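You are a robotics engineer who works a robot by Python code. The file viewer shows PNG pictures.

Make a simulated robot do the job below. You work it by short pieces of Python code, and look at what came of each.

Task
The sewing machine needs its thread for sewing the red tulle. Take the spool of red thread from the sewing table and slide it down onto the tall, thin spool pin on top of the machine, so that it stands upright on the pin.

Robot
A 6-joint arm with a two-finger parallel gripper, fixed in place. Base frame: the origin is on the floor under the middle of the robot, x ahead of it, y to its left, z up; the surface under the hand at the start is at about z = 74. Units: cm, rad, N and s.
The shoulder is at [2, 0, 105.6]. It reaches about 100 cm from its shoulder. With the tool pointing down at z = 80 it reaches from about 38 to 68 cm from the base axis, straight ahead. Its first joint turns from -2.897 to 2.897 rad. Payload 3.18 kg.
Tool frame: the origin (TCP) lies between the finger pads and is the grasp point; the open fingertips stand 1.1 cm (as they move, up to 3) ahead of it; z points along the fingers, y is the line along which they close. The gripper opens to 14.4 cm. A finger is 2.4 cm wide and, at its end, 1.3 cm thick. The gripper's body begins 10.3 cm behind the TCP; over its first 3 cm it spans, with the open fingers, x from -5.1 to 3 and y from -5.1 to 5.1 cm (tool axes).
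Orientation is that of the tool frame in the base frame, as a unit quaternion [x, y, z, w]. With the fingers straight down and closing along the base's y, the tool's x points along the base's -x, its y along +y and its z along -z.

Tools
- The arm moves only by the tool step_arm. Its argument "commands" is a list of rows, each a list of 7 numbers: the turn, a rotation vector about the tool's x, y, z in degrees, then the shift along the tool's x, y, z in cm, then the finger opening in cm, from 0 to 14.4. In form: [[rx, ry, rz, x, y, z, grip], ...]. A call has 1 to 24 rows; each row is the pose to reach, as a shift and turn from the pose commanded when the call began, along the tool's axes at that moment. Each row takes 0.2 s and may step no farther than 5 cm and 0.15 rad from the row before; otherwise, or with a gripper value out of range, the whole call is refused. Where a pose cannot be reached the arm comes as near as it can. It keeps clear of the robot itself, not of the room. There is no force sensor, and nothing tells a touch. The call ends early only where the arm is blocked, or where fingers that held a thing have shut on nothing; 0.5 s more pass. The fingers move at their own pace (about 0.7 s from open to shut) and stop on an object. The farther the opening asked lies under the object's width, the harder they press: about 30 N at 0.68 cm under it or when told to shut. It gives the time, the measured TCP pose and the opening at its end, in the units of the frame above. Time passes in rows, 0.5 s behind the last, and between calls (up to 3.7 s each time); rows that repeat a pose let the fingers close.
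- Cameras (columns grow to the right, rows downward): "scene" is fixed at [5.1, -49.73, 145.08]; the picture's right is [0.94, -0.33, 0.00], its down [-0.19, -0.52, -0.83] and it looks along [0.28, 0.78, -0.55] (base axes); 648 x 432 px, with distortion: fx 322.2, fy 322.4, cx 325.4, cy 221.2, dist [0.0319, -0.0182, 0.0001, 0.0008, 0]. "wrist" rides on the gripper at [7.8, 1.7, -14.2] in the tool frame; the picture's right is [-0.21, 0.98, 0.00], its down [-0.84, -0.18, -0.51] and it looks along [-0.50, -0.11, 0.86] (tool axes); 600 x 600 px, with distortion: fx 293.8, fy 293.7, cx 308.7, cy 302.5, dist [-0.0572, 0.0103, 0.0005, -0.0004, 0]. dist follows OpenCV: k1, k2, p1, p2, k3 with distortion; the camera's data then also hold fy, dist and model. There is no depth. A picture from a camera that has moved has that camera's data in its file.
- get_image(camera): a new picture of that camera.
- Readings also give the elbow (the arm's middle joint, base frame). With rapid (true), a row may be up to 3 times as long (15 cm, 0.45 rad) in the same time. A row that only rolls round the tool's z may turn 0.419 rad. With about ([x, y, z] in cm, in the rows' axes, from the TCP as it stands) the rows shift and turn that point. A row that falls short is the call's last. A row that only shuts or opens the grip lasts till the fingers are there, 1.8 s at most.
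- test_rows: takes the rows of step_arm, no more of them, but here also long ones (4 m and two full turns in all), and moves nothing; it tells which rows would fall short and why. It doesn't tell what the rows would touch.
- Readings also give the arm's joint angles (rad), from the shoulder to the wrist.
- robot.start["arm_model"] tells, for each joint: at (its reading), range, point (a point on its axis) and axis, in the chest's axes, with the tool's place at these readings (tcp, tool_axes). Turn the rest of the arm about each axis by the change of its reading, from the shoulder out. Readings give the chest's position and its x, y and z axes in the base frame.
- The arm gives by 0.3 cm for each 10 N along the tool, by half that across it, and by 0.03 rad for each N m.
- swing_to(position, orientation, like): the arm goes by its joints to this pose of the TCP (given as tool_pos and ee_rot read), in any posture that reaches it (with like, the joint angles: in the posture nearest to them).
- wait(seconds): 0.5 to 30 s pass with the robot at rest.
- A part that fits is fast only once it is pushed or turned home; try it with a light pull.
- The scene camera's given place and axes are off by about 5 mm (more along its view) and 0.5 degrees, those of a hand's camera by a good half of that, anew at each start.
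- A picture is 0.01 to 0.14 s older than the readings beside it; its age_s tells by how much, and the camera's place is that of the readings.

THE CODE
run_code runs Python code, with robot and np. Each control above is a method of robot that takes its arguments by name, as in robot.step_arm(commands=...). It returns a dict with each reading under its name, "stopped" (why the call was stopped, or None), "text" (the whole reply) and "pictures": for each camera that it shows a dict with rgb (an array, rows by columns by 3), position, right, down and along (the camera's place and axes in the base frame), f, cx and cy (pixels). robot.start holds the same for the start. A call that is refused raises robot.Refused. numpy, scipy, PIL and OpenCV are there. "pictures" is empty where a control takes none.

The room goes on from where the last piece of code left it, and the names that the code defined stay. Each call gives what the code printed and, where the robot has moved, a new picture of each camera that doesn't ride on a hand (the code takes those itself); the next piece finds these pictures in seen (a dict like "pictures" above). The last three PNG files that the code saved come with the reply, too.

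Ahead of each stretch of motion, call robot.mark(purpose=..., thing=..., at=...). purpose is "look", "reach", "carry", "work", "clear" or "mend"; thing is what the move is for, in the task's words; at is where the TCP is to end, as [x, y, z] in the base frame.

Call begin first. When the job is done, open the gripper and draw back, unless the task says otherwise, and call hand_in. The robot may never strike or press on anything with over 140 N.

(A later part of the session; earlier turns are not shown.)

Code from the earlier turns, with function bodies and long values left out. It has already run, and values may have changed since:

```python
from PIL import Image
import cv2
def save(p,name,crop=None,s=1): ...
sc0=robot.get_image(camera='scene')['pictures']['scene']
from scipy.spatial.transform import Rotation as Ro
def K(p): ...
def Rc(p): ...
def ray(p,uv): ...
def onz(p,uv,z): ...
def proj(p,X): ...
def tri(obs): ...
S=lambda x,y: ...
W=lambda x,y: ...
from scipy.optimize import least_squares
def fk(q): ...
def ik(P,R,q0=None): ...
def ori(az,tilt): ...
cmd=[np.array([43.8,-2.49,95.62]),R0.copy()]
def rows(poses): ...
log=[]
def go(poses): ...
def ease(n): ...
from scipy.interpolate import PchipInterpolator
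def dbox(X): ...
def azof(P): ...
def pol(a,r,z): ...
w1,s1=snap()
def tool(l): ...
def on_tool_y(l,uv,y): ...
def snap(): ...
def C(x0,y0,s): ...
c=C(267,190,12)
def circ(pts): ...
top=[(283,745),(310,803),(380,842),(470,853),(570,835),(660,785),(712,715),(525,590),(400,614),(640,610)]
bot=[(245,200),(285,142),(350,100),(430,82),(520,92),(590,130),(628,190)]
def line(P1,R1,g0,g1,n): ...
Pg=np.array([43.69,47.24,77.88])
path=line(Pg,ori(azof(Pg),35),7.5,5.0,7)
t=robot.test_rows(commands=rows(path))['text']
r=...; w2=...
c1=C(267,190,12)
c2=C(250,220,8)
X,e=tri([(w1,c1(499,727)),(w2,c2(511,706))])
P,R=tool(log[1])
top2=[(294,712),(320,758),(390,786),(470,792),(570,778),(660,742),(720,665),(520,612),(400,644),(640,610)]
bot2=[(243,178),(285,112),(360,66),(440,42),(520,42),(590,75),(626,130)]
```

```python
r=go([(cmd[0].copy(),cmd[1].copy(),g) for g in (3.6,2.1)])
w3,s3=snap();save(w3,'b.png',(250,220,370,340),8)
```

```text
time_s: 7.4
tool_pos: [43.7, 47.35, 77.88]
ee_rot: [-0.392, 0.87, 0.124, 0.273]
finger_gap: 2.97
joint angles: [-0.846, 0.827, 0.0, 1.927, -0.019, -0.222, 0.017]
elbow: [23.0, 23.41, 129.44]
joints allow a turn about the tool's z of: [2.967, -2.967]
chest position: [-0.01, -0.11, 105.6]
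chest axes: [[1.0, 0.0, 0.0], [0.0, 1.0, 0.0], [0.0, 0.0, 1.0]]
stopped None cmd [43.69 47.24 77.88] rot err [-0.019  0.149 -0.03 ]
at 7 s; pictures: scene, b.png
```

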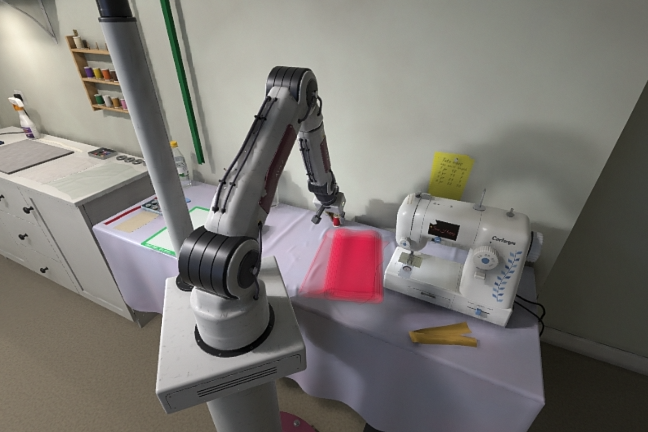

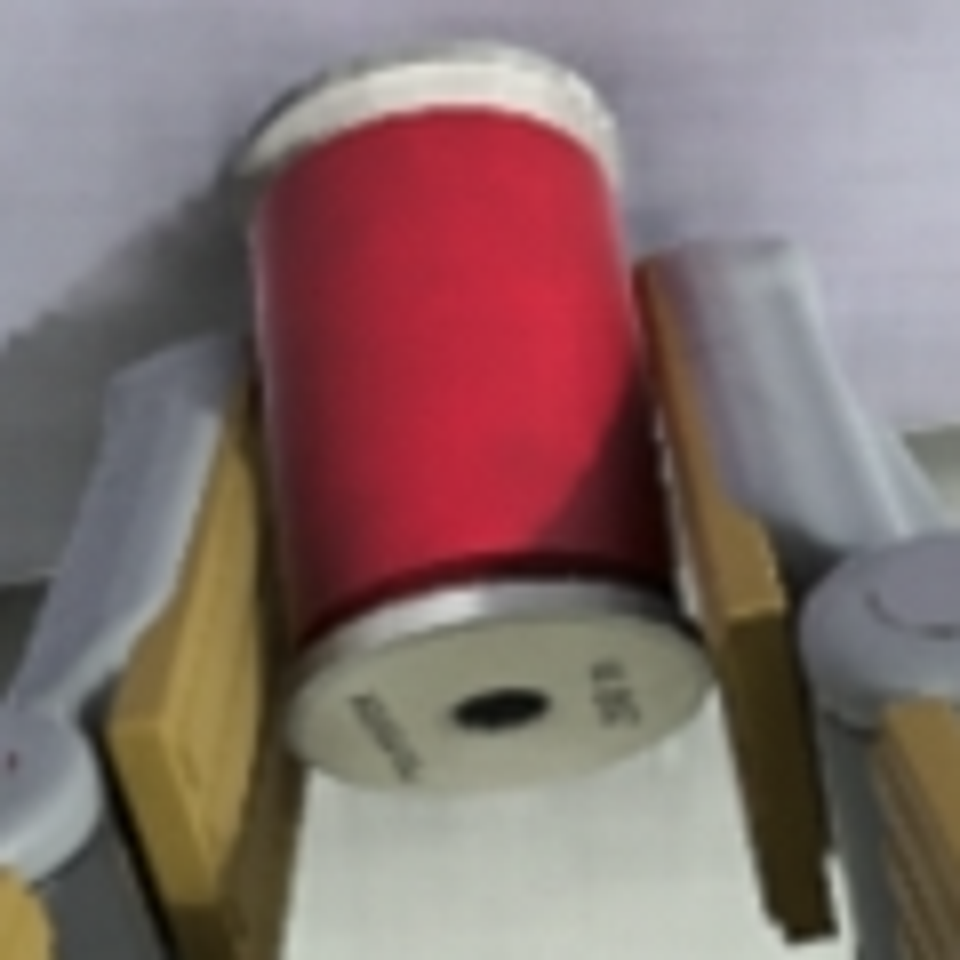

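```python
P0=cmd[0];a0=azof(P0);r0=np.hypot(P0[0]-2,P0[1])
ks=[0,.12,.42,.7,1];kv=np.array([[a0,r0,P0[2]],[a0-.3,r0-1,85.5],[41,61.5,102.5],[29.5,63,112],[14.5,66,114]])
cs=PchipInterpolator(ks,kv)
path=[]
for s in ease(22):
    a,rr,z=cs(s);path.append((pol(a,rr,z),ori(a,35),2.1))
for P,R,g in path:
    pts=np.array([[x,y*(g/2+3),z] for x in(-1.3,4) for y in(-1,0,1) for z in(4.5,0,-4,-8)]+[[x,y,-12] for x in(-5.1,11) for y in(-5.1,0,5.1)])
    print(P,round(dbox(P+pts@R.T),1),ik(P,R)[0])
print(np.linalg.norm(np.diff([p[0] for p in path],axis=0),axis=1).max())
t=robot.test_rows(commands=rows(path))['text'];print(t)
if 'every row' in t:
    robot.mark(purpose='carry',thing='spool of red thread',at=[69,7,104.3])
    r=go(path);w4,s4=snap();save(w4,'a.png',None,1.7);save(w4,'b.png',(250,220,370,340),8)
```

```text
[43.65  47.193 78.273] 20.9 [-0.848  0.818  0.     1.933  0.001 -0.22  -0.001]
[43.542 47.048 79.4  ] 20.9 [-0.847  0.79   0.     1.944  0.001 -0.203 -0.001]
[43.4   46.803 81.172] 20.8 [-0.847  0.748  0.     1.958  0.001 -0.175 -0.001]
[43.283 46.493 83.481] 20.7 [-0.845  0.693 -0.     1.972  0.001 -0.135 -0.001]
[43.297 46.204 86.196] 20.6 [-0.841  0.633 -0.     1.977  0.001 -0.08  -0.001]
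[43.682 45.665 89.339] 20.1 [-0.831  0.568 -0.     1.973  0.012 -0.01  -0.011]
[44.52  44.703 92.831] 19.1 [-0.81   0.5    0.     1.958 -0.002  0.073  0.002]
[45.741 43.357 96.457] 17.8 [-0.781  0.436  0.     1.932 -0.001  0.162  0.001]
[47.191 41.741 99.947] 16.3 [-0.746  0.381 -0.     1.897 -0.     0.253  0.   ]
[ 48.682  40.045 103.011] 14.6 [-0.709  0.34  -0.     1.857 -0.     0.334  0.   ]
[ 50.47   38.152 105.927] 12.3 [-0.667  0.311  0.     1.805 -0.     0.415  0.   ]
[ 52.577  35.961 108.634] 9.5 [-0.618  0.293  0.     1.745 -0.     0.493  0.   ]
[ 54.765  33.55  110.758] 7.0 [-0.566  0.287 -0.     1.687 -0.     0.556  0.   ]
[ 56.816  31.044 111.994] 5.4 [-0.515  0.29   0.     1.645 -0.     0.595  0.   ]
[ 58.698  28.518 112.646] 5.0 [-0.466  0.298 -0.     1.614 -0.     0.619  0.   ]
[ 60.456  25.993 113.168] 5.3 [-0.418  0.308  0.     1.584 -0.     0.639  0.   ]
[ 62.03   23.557 113.548] 5.6 [-0.374  0.319 -0.     1.556 -0.     0.656  0.   ]
[ 63.374  21.312 113.793] 5.8 [-0.334  0.33   0.     1.532 -0.     0.669  0.   ]
[ 64.452  19.371 113.928] 5.9 [-0.301  0.34  -0.     1.513 -0.     0.678  0.   ]
[ 65.243  17.853 113.984] 6.0 [-0.275  0.349  0.     1.499 -0.     0.684  0.   ]
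[ 65.73   16.871 113.999] 6.0 [-0.259  0.354 -0.     1.49  -0.     0.687  0.   ]
[ 65.898  16.525 114.   ] 6.0 [-0.253  0.356 -0.     1.487 -0.     0.688  0.   ]
4.110739489686546
every row is in reach
time_s: 12.2
tool_pos: [66.01, 16.49, 114.11]
ee_rot: [-0.12, 0.946, 0.038, 0.298]
finger_gap: 2.97
joint angles: [-0.253, 0.356, 0.0, 1.484, -0.003, 0.688, 0.003]
elbow: [18.63, 4.31, 141.33]
joints allow a turn about the tool's z of: [2.967, -2.967]
chest position: [-0.01, -0.11, 105.6]
chest axes: [[1.0, 0.0, 0.0], [0.0, 1.0, 0.0], [0.0, 0.0, 1.0]]
stopped None cmd [ 65.898  16.525 114.   ] rot err [ 0.014  0.032 -0.034]
at 12 s; pictures: scene, a.png, b.png
```

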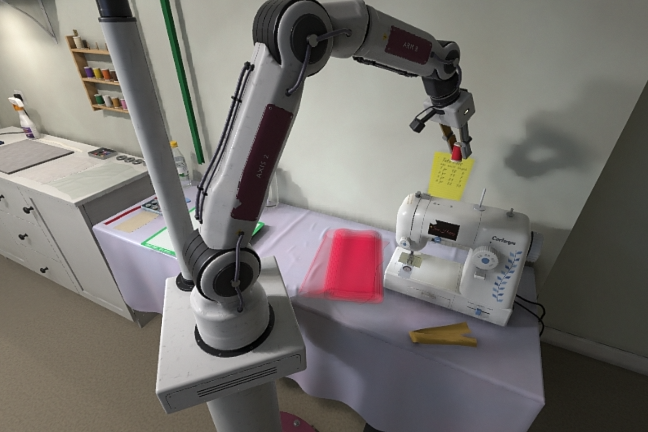

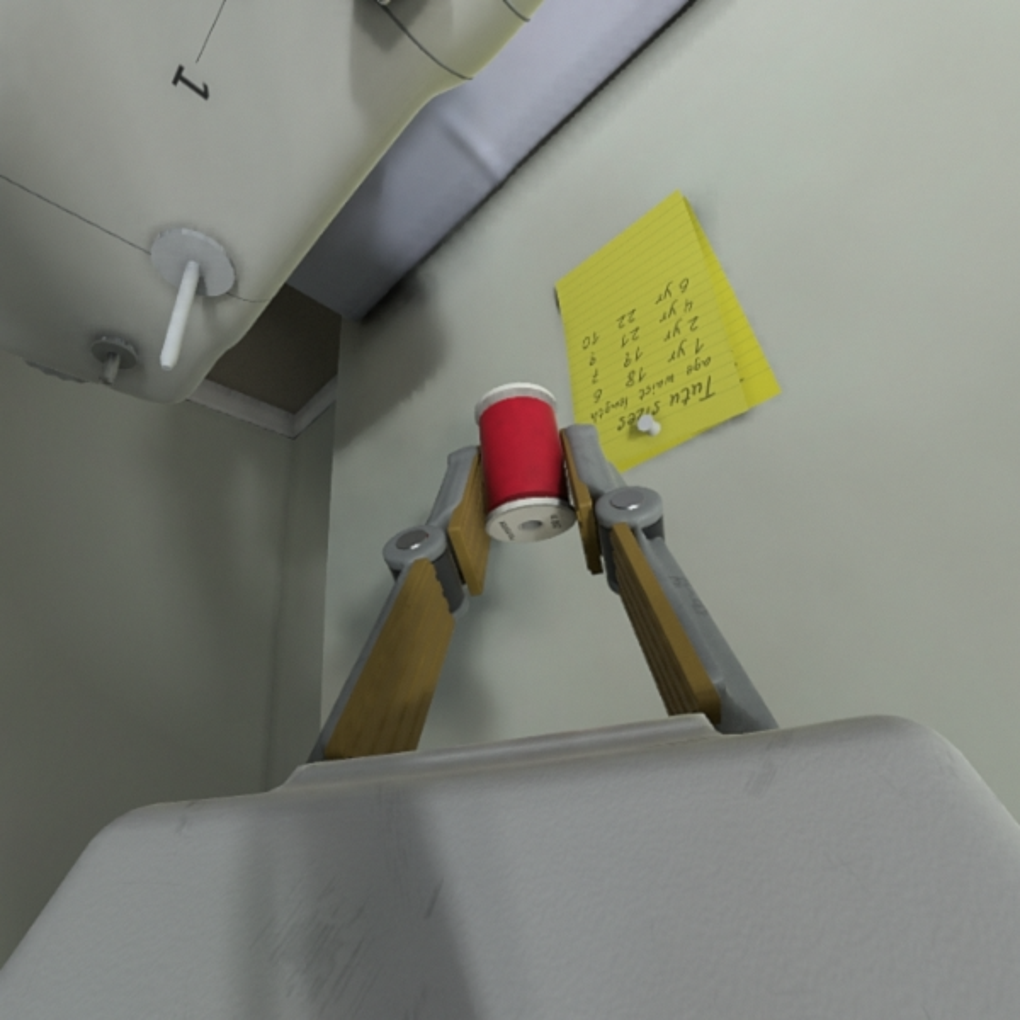

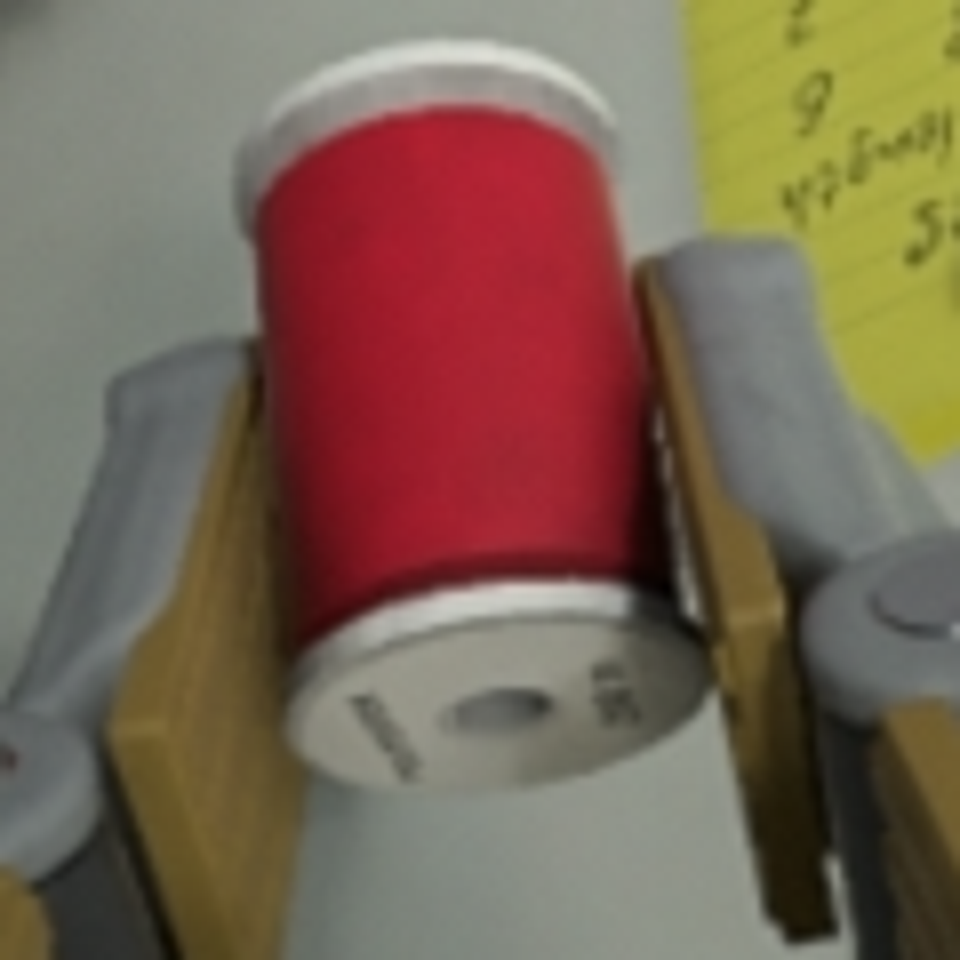

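```python
save(w4,'a.png',(65,125,165,225),10)
save(s4,'b.png',(440,135,510,220),12)
cp=C(460,175,14)
print(tri([(sc0,cp(351,190)),(w4,W(167,362))]))
print(tri([(sc0,cp(280,450)),(w4,W(193,264))]))
```

```text
(array([ 65.893,   4.256, 107.43 ]), [array([-0.,  0.]), array([0. , 0.2])])
(array([ 65.997,   4.18 , 102.082]), [array([-0.2,  0.1]), array([-0. ,  0.8])])
at 12 s; pictures: a.png, b.png
```

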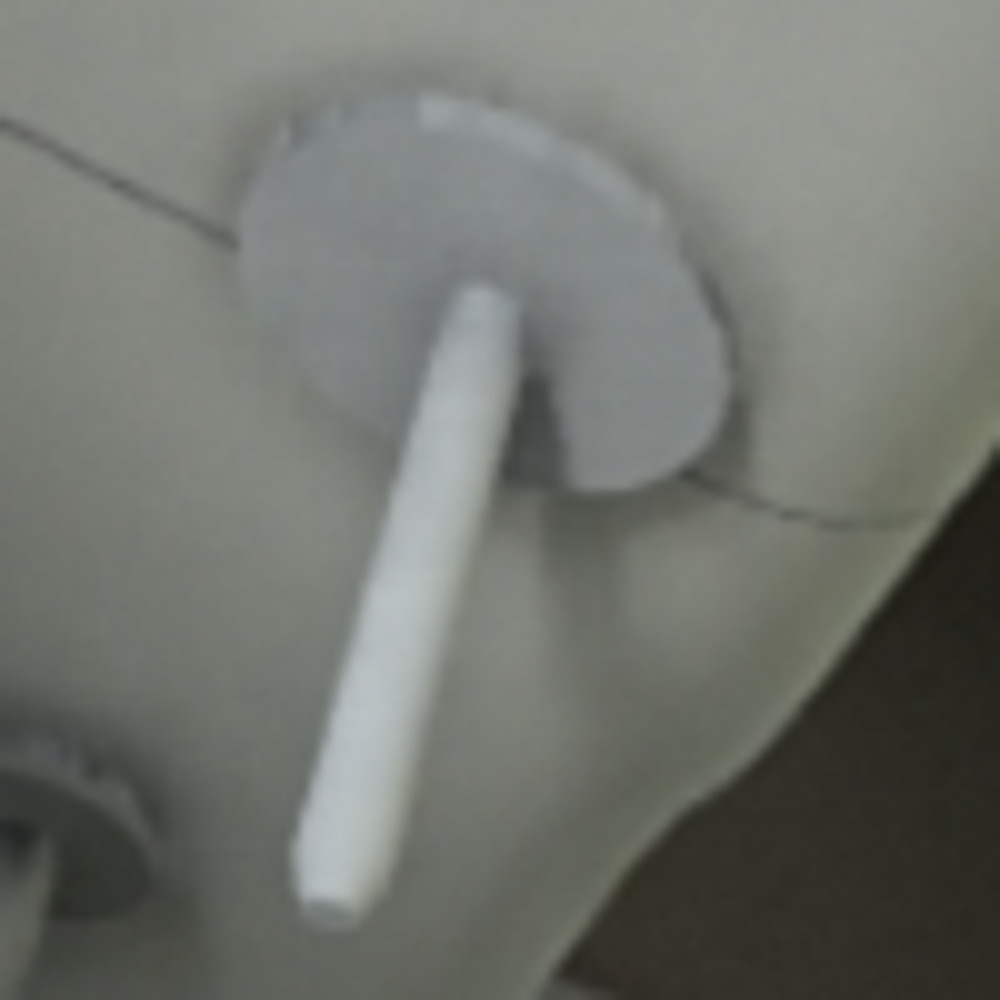

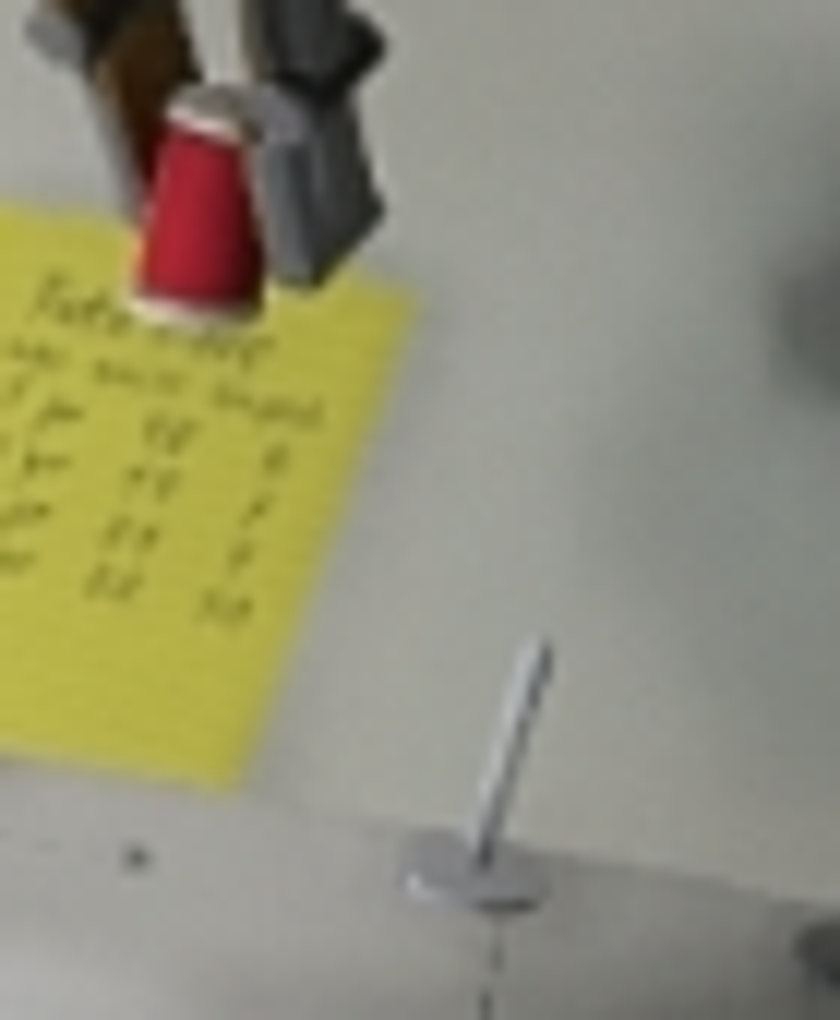

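```python
sb=np.array([1.91,0.13,3.63])
Rh=cmd[1].copy()
Ph=np.array([65.9,4.25,109.5])-Rh@sb-[0.1,-0.03,0.1]
path=line(Ph,Rh,2.1,2.1,8)
t=robot.test_rows(commands=rows(path))['text'];print(t,Ph)
if 'every row' in t:
    robot.mark(purpose='carry',thing='spool of red thread',at=[float(Ph[0]),float(Ph[1]),106.2])
    r=go(path);w5,s5=snap();save(w5,'a.png',None,1.7);save(w5,'b.png',(240,125,370,255),8);save(s5,'c.png',(460,150,520,220),14)
```

```text
every row is in reach [ 65.332   4.025 113.469]
time_s: 14.3
tool_pos: [65.21, 4.11, 113.45]
ee_rot: [-0.12, 0.946, 0.038, 0.298]
finger_gap: 2.97
joint angles: [-0.005, 0.298, 0.0, 1.59, 0.229, 0.667, -0.384]
elbow: [17.4, 0.1, 141.9]
joints allow a turn about the tool's z of: [3.316, -2.618]
chest position: [-0.01, -0.11, 105.6]
chest axes: [[1.0, 0.0, 0.0], [0.0, 1.0, 0.0], [0.0, 0.0, 1.0]]
stopped None cmd [ 65.332   4.025 113.469] rot err [ 0.014  0.032 -0.034]
at 14 s; pictures: scene, a.png, b.png, c.png
```

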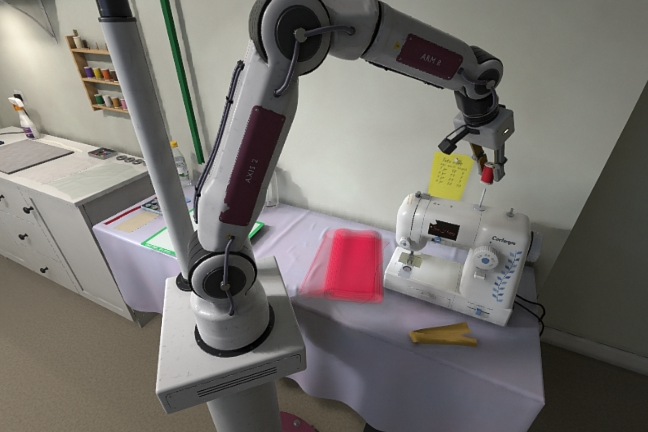

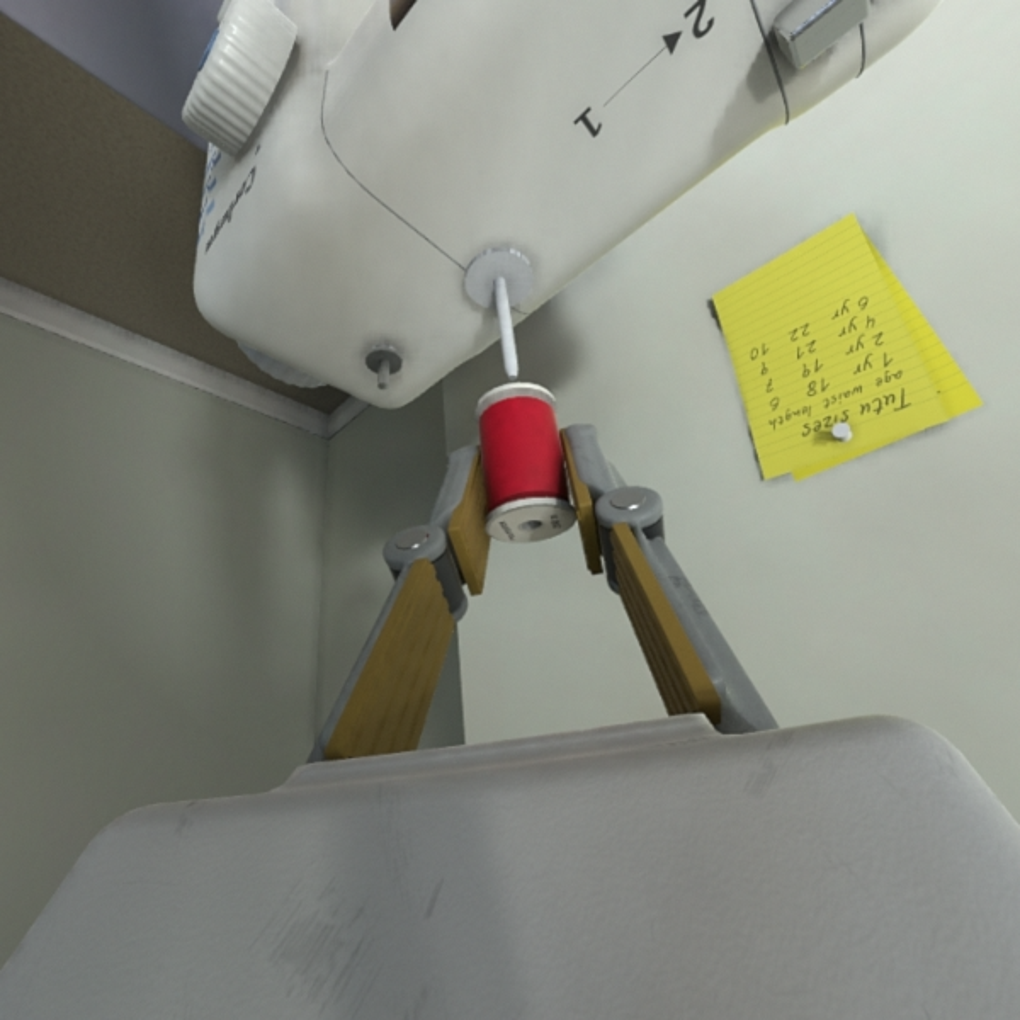

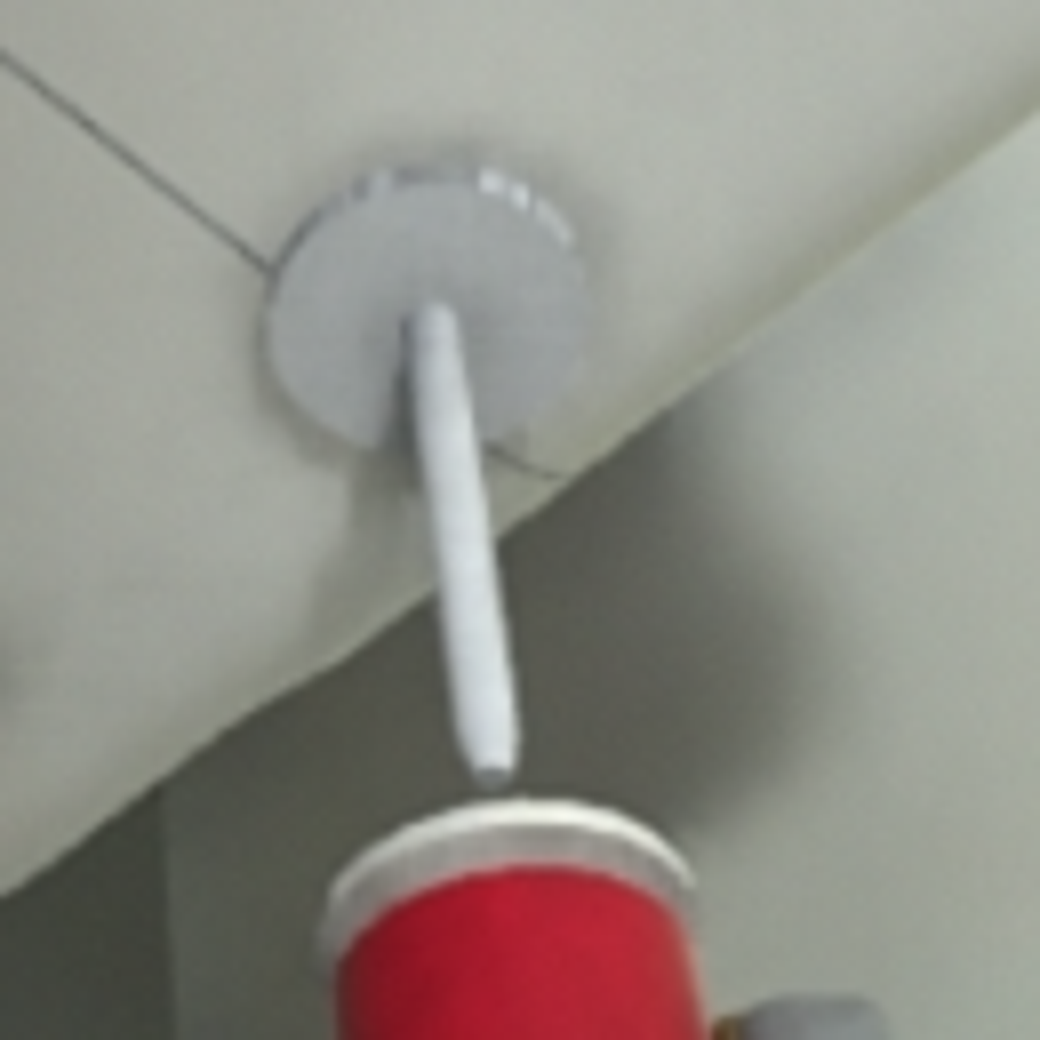

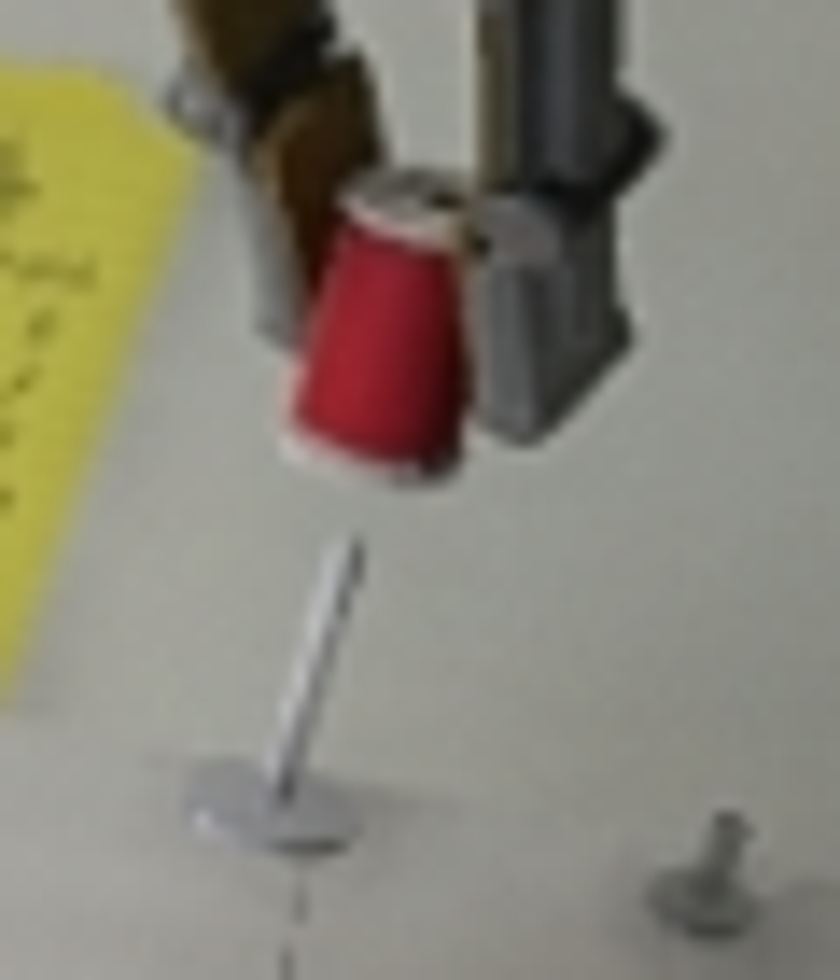

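```python
c4=C(65,125,10);c5=C(240,125,8)
T,e=tri([(w4,c4(332,912)),(w5,c5(493,775))]);print('tip',T,e)
B,e=tri([(w4,c4(482,308)),(w5,c5(435,320))]);print('base',B,e)
P5,R5=tool(log[-1]);print('spool bottom',P5+R5@sb,'top',P5+R5@[-.725,.13,-.137])
def avg(cam,n=12):
    ps=[robot.get_image(camera=cam)['pictures'][cam] for _ in range(n)]
    p=dict(ps[0]);a=np.array([q['rgb'] for q in ps],float);print('noise',a.std(0).mean());p['fl']=a.mean(0);p['rgb']=p['fl'].round().astype(np.uint8);return p
sa=avg('scene');wa=avg('wrist',6)
def overlay(p,crop,s,curves,name):
    im=np.array(Image.fromarray(p['rgb']).crop(crop).resize(((crop[2]-crop[0])*s,(crop[3]-crop[1])*s),Image.BICUBIC))
    for Xs,col in curves:
        for u in (proj(p,Xs)-crop[:2]+.5)*s-.5: cv2.circle(im,tuple(int(round(k)) for k in u),1,col,-1)
    Image.fromarray(im).save(name)
th=np.linspace(0,2*np.pi,60)
def ring(c,r): return np.array(c)+np.c_[r*np.cos(th),r*np.sin(th),0*th]
Sb=P5+R5@sb;St=P5+R5@[-.725,.13,-.137]
cur=[(ring(Sb,1.5),(0,255,0)),(ring(St,1.5),(0,255,0)),(ring(St,.36),(0,255,0)),(np.linspace(T-[0,0,5.5],T+[0,0,7],60),(0,0,255)),(ring(B,1.7),(0,255,255))]
overlay(wa,(255,135,365,330),6,cur,'a.png')
overlay(sa,(465,155,505,215),18,cur,'b.png')
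```

```text
tip [ 65.758   4.367 107.742] [array([-0.1, -0.5]), array([-0. ,  0.5])]
base [ 65.609   4.394 102.475] [array([-0.1, -0.6]), array([-0. ,  0.5])]
spool bottom [ 65.676   4.366 109.381] top [ 65.677   4.364 113.978]
noise 0.7290519521857329
noise 4.254922219207749
at 14 s; pictures: a.png, b.png
```

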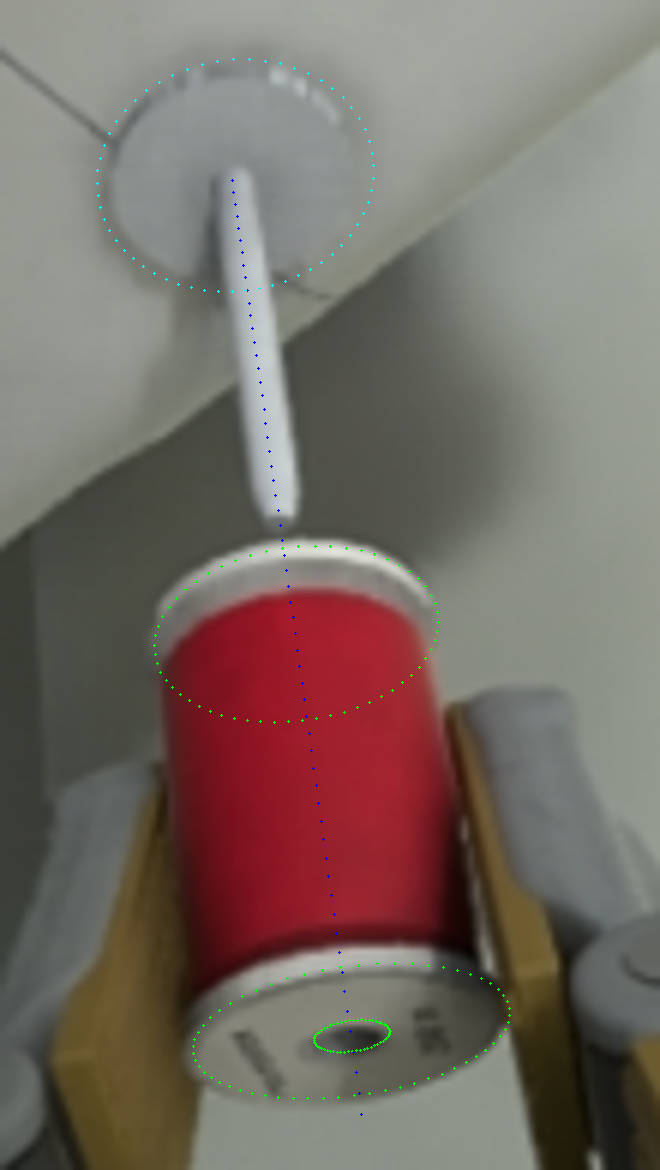

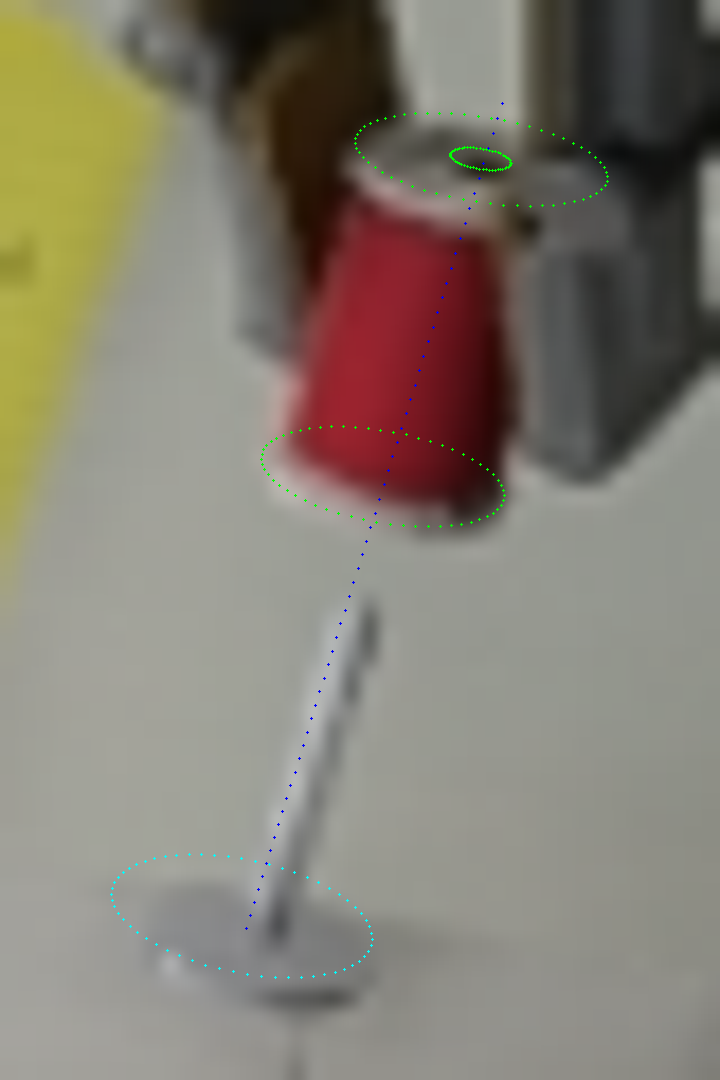

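```python
from scipy.ndimage import map_coordinates
def rect(p,Cc,us,zs):
    d=Cc[:2]-p['position'][:2];d/=np.linalg.norm(d);e=np.array([d[1],-d[0],0])
    U,Z=np.meshgrid(us,zs);Xs=np.array([Cc[0],Cc[1],0])+U.reshape(-1,1)*e+Z.reshape(-1,1)*[0,0,1]
    uv=proj(p,Xs);im=p.get('fl',p['rgb'].astype(float))
    return np.stack([map_coordinates(im[...,k],[uv[:,1],uv[:,0]],order=3) for k in range(3)],-1).reshape(len(zs),len(us),3),e
us=np.arange(-3,3.001,.0125);zs=np.arange(115,101,-.0125)
im,e=rect(sa,T,us,zs);print(e)
o=np.clip(im*1.25,0,255).astype(np.uint8).copy()
for u in(-1.5,0,1.5): o[::8,int(round((u+3)/.0125))]=(0,255,0)
Image.fromarray(o).save('a.png')
try:
    import matplotlib;matplotlib.use('Agg');import matplotlib.pyplot as plt;have=True
except Exception as ex: have=False
Y=im@[.299,.587,.114]
def prof(z0,z1): return Y[(zs>z0)&(zs<z1)].mean(0)
def plot(ps,name):
    c=np.full((700,1200,3),255,np.uint8)
    for u in np.arange(-2.5,2.51,.25):
        x=int(600+u*230);cv2.line(c,(x,0),(x,680),(210,210,210),1);cv2.putText(c,'%.2f'%u,(x-18,695),0,.4,(0,0,0))
    for y,col in zip(ps,[(255,0,0),(0,160,0),(0,0,255),(0,0,0),(200,0,200),(0,180,180)]):
        cv2.polylines(c,[np.c_[600+us*230,680-y*3.3].astype(np.int32)],False,col,1,cv2.LINE_AA)
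    Image.fromarray(c).save(name)
plot([prof(109.5,109.9),prof(109.1,109.4),prof(105.3,107),prof(103.3,105.3),prof(101.9,102.2)],'b.png')
```

```text
[ 0.666 -0.746  0.   ]
at 14 s; pictures: a.png, b.png
```

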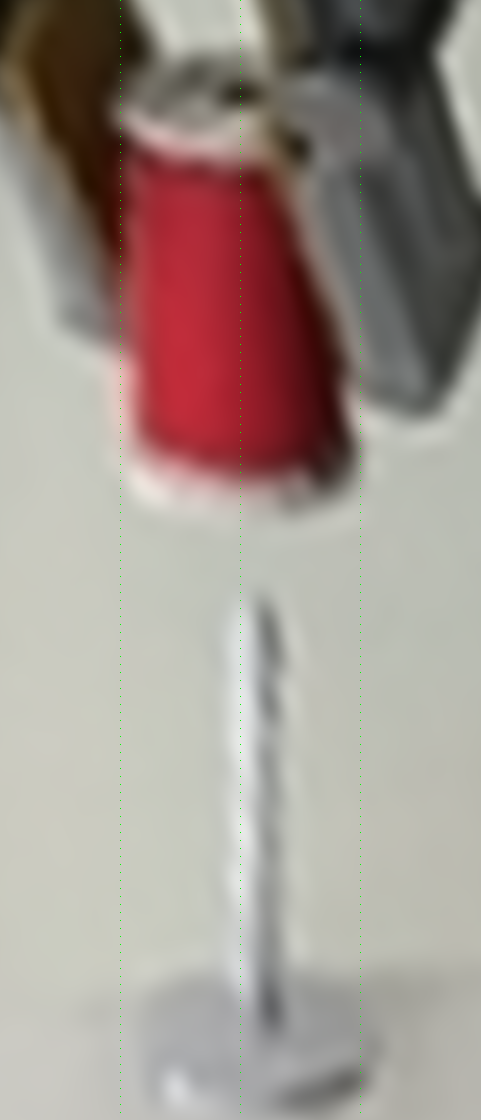

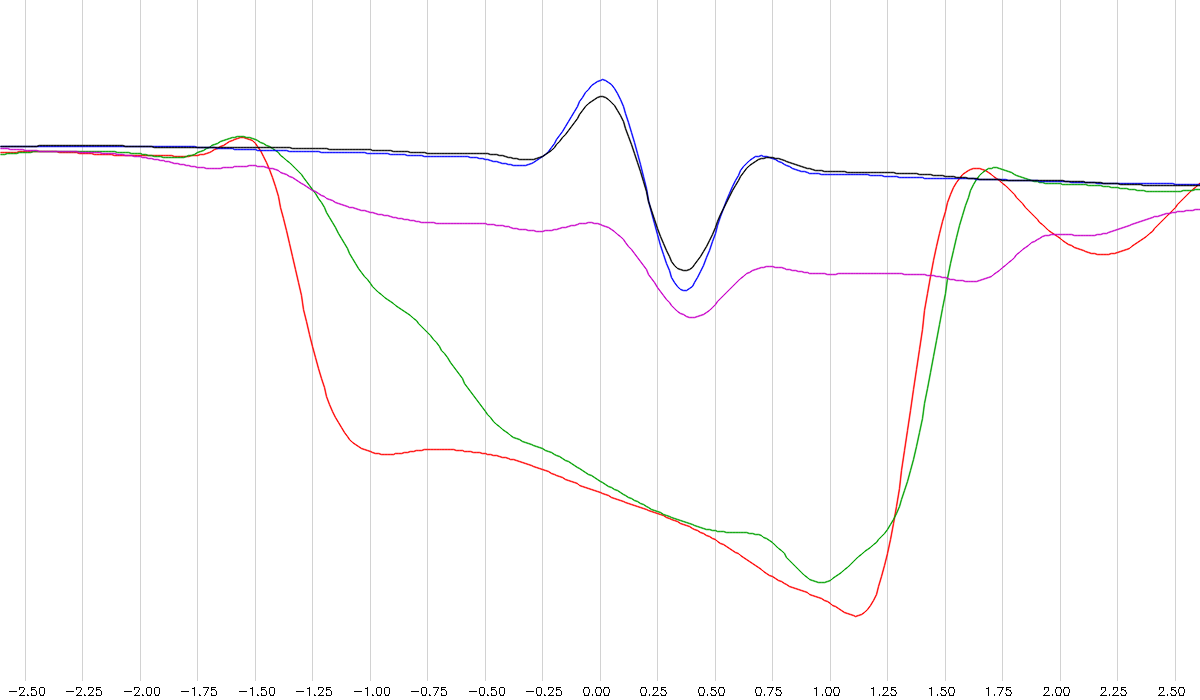

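```python
outs=[]
for p in (wa,w4):
    im,e=rect(p,T,us,zs);print(e,p['position'])
    o=np.clip(im*1.15,0,255).astype(np.uint8).copy()
    for u in(-1.5,0,1.5): o[::8,int(round((u+3)/.0125))]=(0,255,0)
    outs.append(o);Y=im@[.299,.587,.114]
    def edges(z0,z1,r,w=.2):
        g=np.abs(np.gradient(prof(z0,z1)));res=[]
        for sgn in(-1,1):
            m=np.abs(us-sgn*r)<w;gg=np.maximum(g[m]-.5*g[m].max(),0);res.append((us[m]*gg).sum()/gg.sum())
        return np.round([np.mean(res),res[1]-res[0]],3)
    for z in (103,104,105,106,106.6): print('pin',z,edges(z,z+.6,.27))
    if p is wa:
        for z in (109.6,110,110.4): print('thread',z,edges(z,z+.4,1.35))
        print('flange',edges(109.3,109.5,1.5))
Image.fromarray(np.hstack(outs)).save('a.png')
```

```text
[ 0.147 -0.989  0.   ] [ 50.65   2.12 120.65]
pin 103 [-0.018  0.485]
pin 104 [-0.027  0.47 ]
pin 105 [-0.046  0.458]
pin 106 [-0.018  0.501]
pin 106.6 [-0.013  0.497]
thread 109.6 [0.076 2.789]
thread 110 [0.076 2.817]
thread 110.4 [0.033 2.881]
flange [0.056 2.754]
[-0.582 -0.813  0.   ] [ 51.46  14.61 121.29]
pin 103 [-0.008  0.507]
pin 104 [0.007 0.489]
pin 105 [0.024 0.453]
pin 106 [0.021 0.464]
pin 106.6 [0.011 0.492]
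at 14 s; pictures: a.png
```

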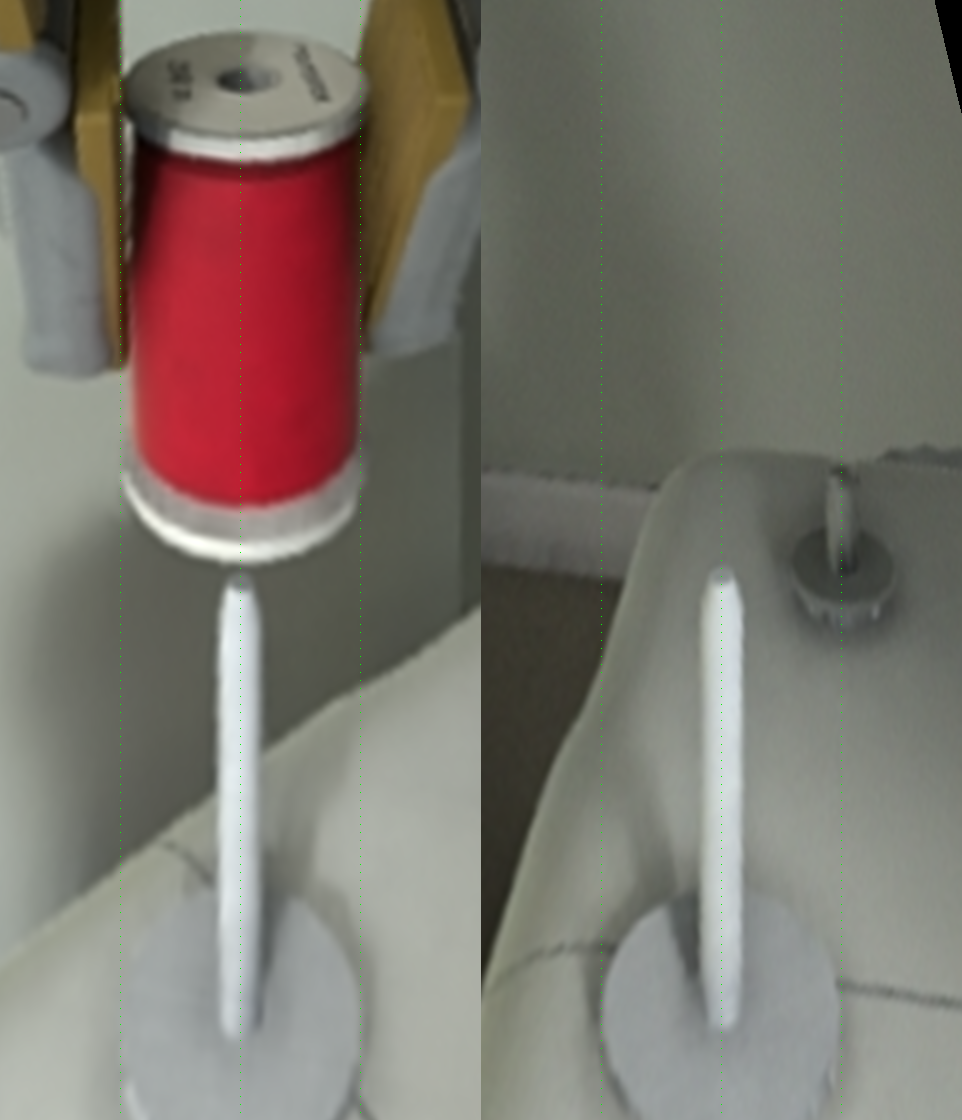

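```python
r=go(line(cmd[0]+[.30,.115,-1.1],Rh,2.1,2.1,3));w6,s6=snap()
def check(zb):
    global Y,sa,wa
    sa=avg('scene',6);wa=avg('wrist',4);outs=[]
    for p in (sa,wa):
        im,e=rect(p,T,us,zs);o=np.clip(im*1.15,0,255).astype(np.uint8).copy()
        for u in(-1.5,0,1.5): o[::8,int(round((u+(.195 if p is sa else 0)+3)/.0125))]=(0,255,0)
        outs.append(o);Y=im@[.299,.587,.114]
        for z in (zb+.1,zb+.3,zb+.5,zb+.8): print('thread',round(z,2),edges(z,z+.3,1.35,.45 if p is sa else .2))
        if p is sa: plot([prof(zb+.1,zb+.5),prof(zb-.3,zb),prof(105.3,107),prof(103.3,105.3)],'b.png')
    Image.fromarray(np.hstack(outs)).save('a.png')
check(108.3)
```

```text
time_s: 15.2
tool_pos: [65.62, 4.11, 112.31]
ee_rot: [-0.12, 0.946, 0.038, 0.298]
finger_gap: 2.97
joint angles: [-0.007, 0.314, 0.0, 1.6, 0.236, 0.641, -0.391]
elbow: [17.9, 0.17, 141.97]
joints allow a turn about the tool's z of: [3.316, -2.618]
chest position: [-0.01, -0.11, 105.6]
chest axes: [[1.0, 0.0, 0.0], [0.0, 1.0, 0.0], [0.0, 0.0, 1.0]]
stopped None cmd [ 65.632   4.14  112.369] rot err [ 0.014  0.032 -0.034]
noise 0.6750972818908687
noise 0.9596821592891088
thread 108.4 [0.29  2.669]
thread 108.6 [0.249 2.658]
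thread 108.8 [0.218 2.648]
thread 109.1 [0.21  2.613]
thread 108.4 [-0.081  2.675]
thread 108.6 [-0.084  2.713]
thread 108.8 [-0.082  2.729]
thread 109.1 [-0.092  2.733]
at 15 s; pictures: scene, b.png, a.png
```

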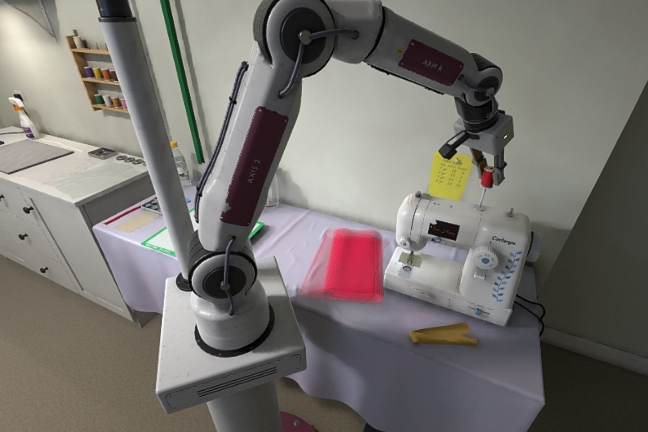

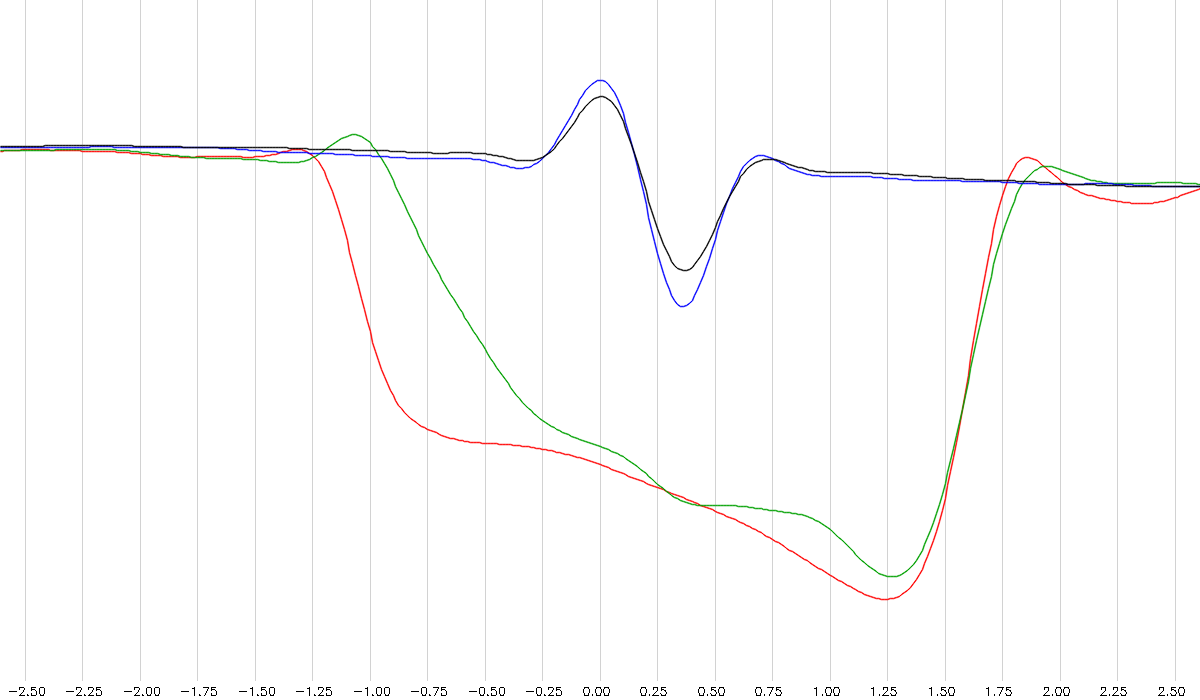

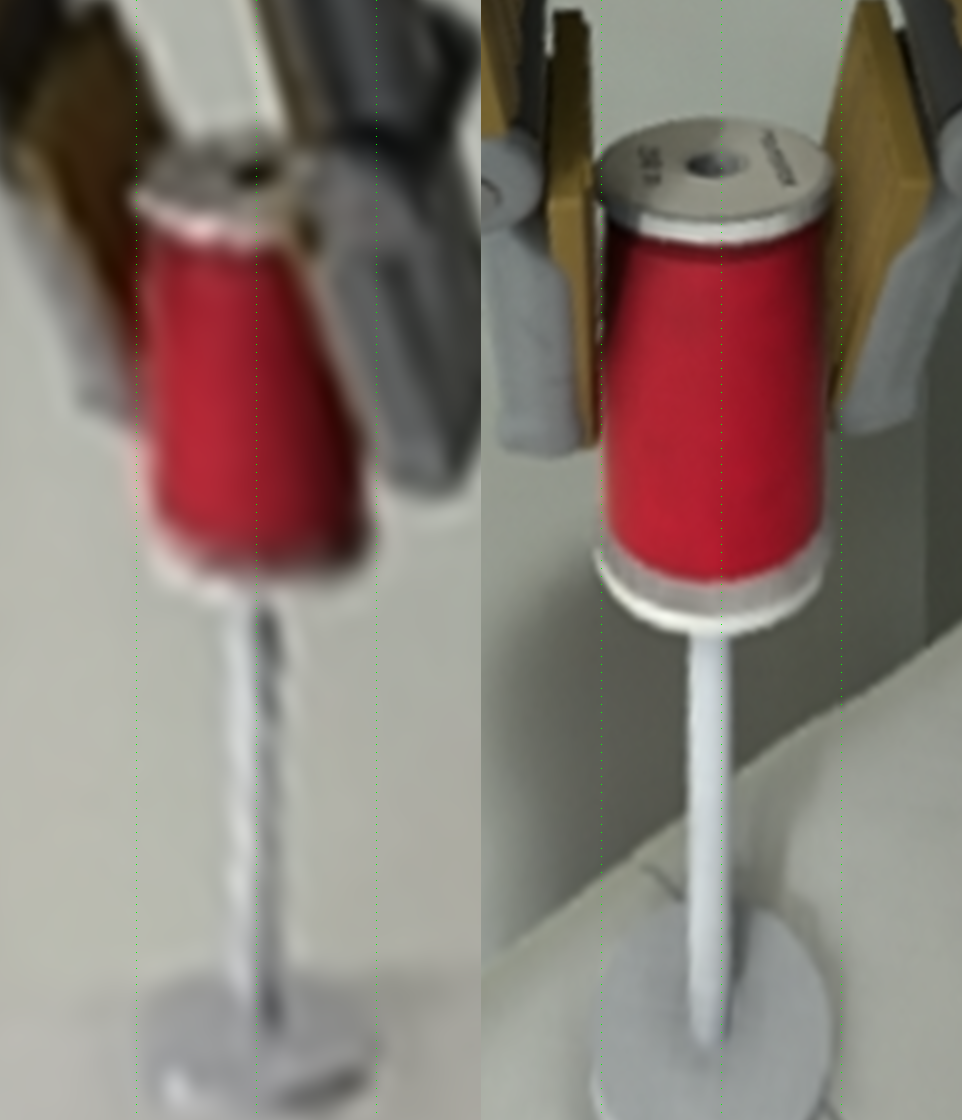

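```python
r=go(line(cmd[0]+[-.02,.04,-2.0],Rh,2.1,2.1,6));w7,s7=snap()
check(106.3)
```

```text
time_s: 16.8
tool_pos: [65.56, 4.22, 110.3]
ee_rot: [-0.119, 0.946, 0.037, 0.298]
finger_gap: 2.97
joint angles: [-0.009, 0.326, 0.0, 1.644, 0.251, 0.586, -0.41]
elbow: [18.41, 0.29, 141.78]
joints allow a turn about the tool's z of: [3.316, -2.618]
chest position: [-0.01, -0.11, 105.6]
chest axes: [[1.0, 0.0, 0.0], [0.0, 1.0, 0.0], [0.0, 0.0, 1.0]]
stopped None cmd [ 65.612   4.18  110.369] rot err [-0.06   0.022 -0.177]
noise 0.6748876366989315
noise 3.272360208098573
thread 106.4 [0.131 2.791]
thread 106.6 [0.131 2.704]
thread 106.8 [0.138 2.638]
thread 107.1 [0.164 2.691]
thread 106.4 [0.054 2.727]
thread 106.6 [0.085 2.7  ]
thread 106.8 [0.086 2.715]
thread 107.1 [0.065 2.717]
at 17 s; pictures: scene, b.png, a.png
```

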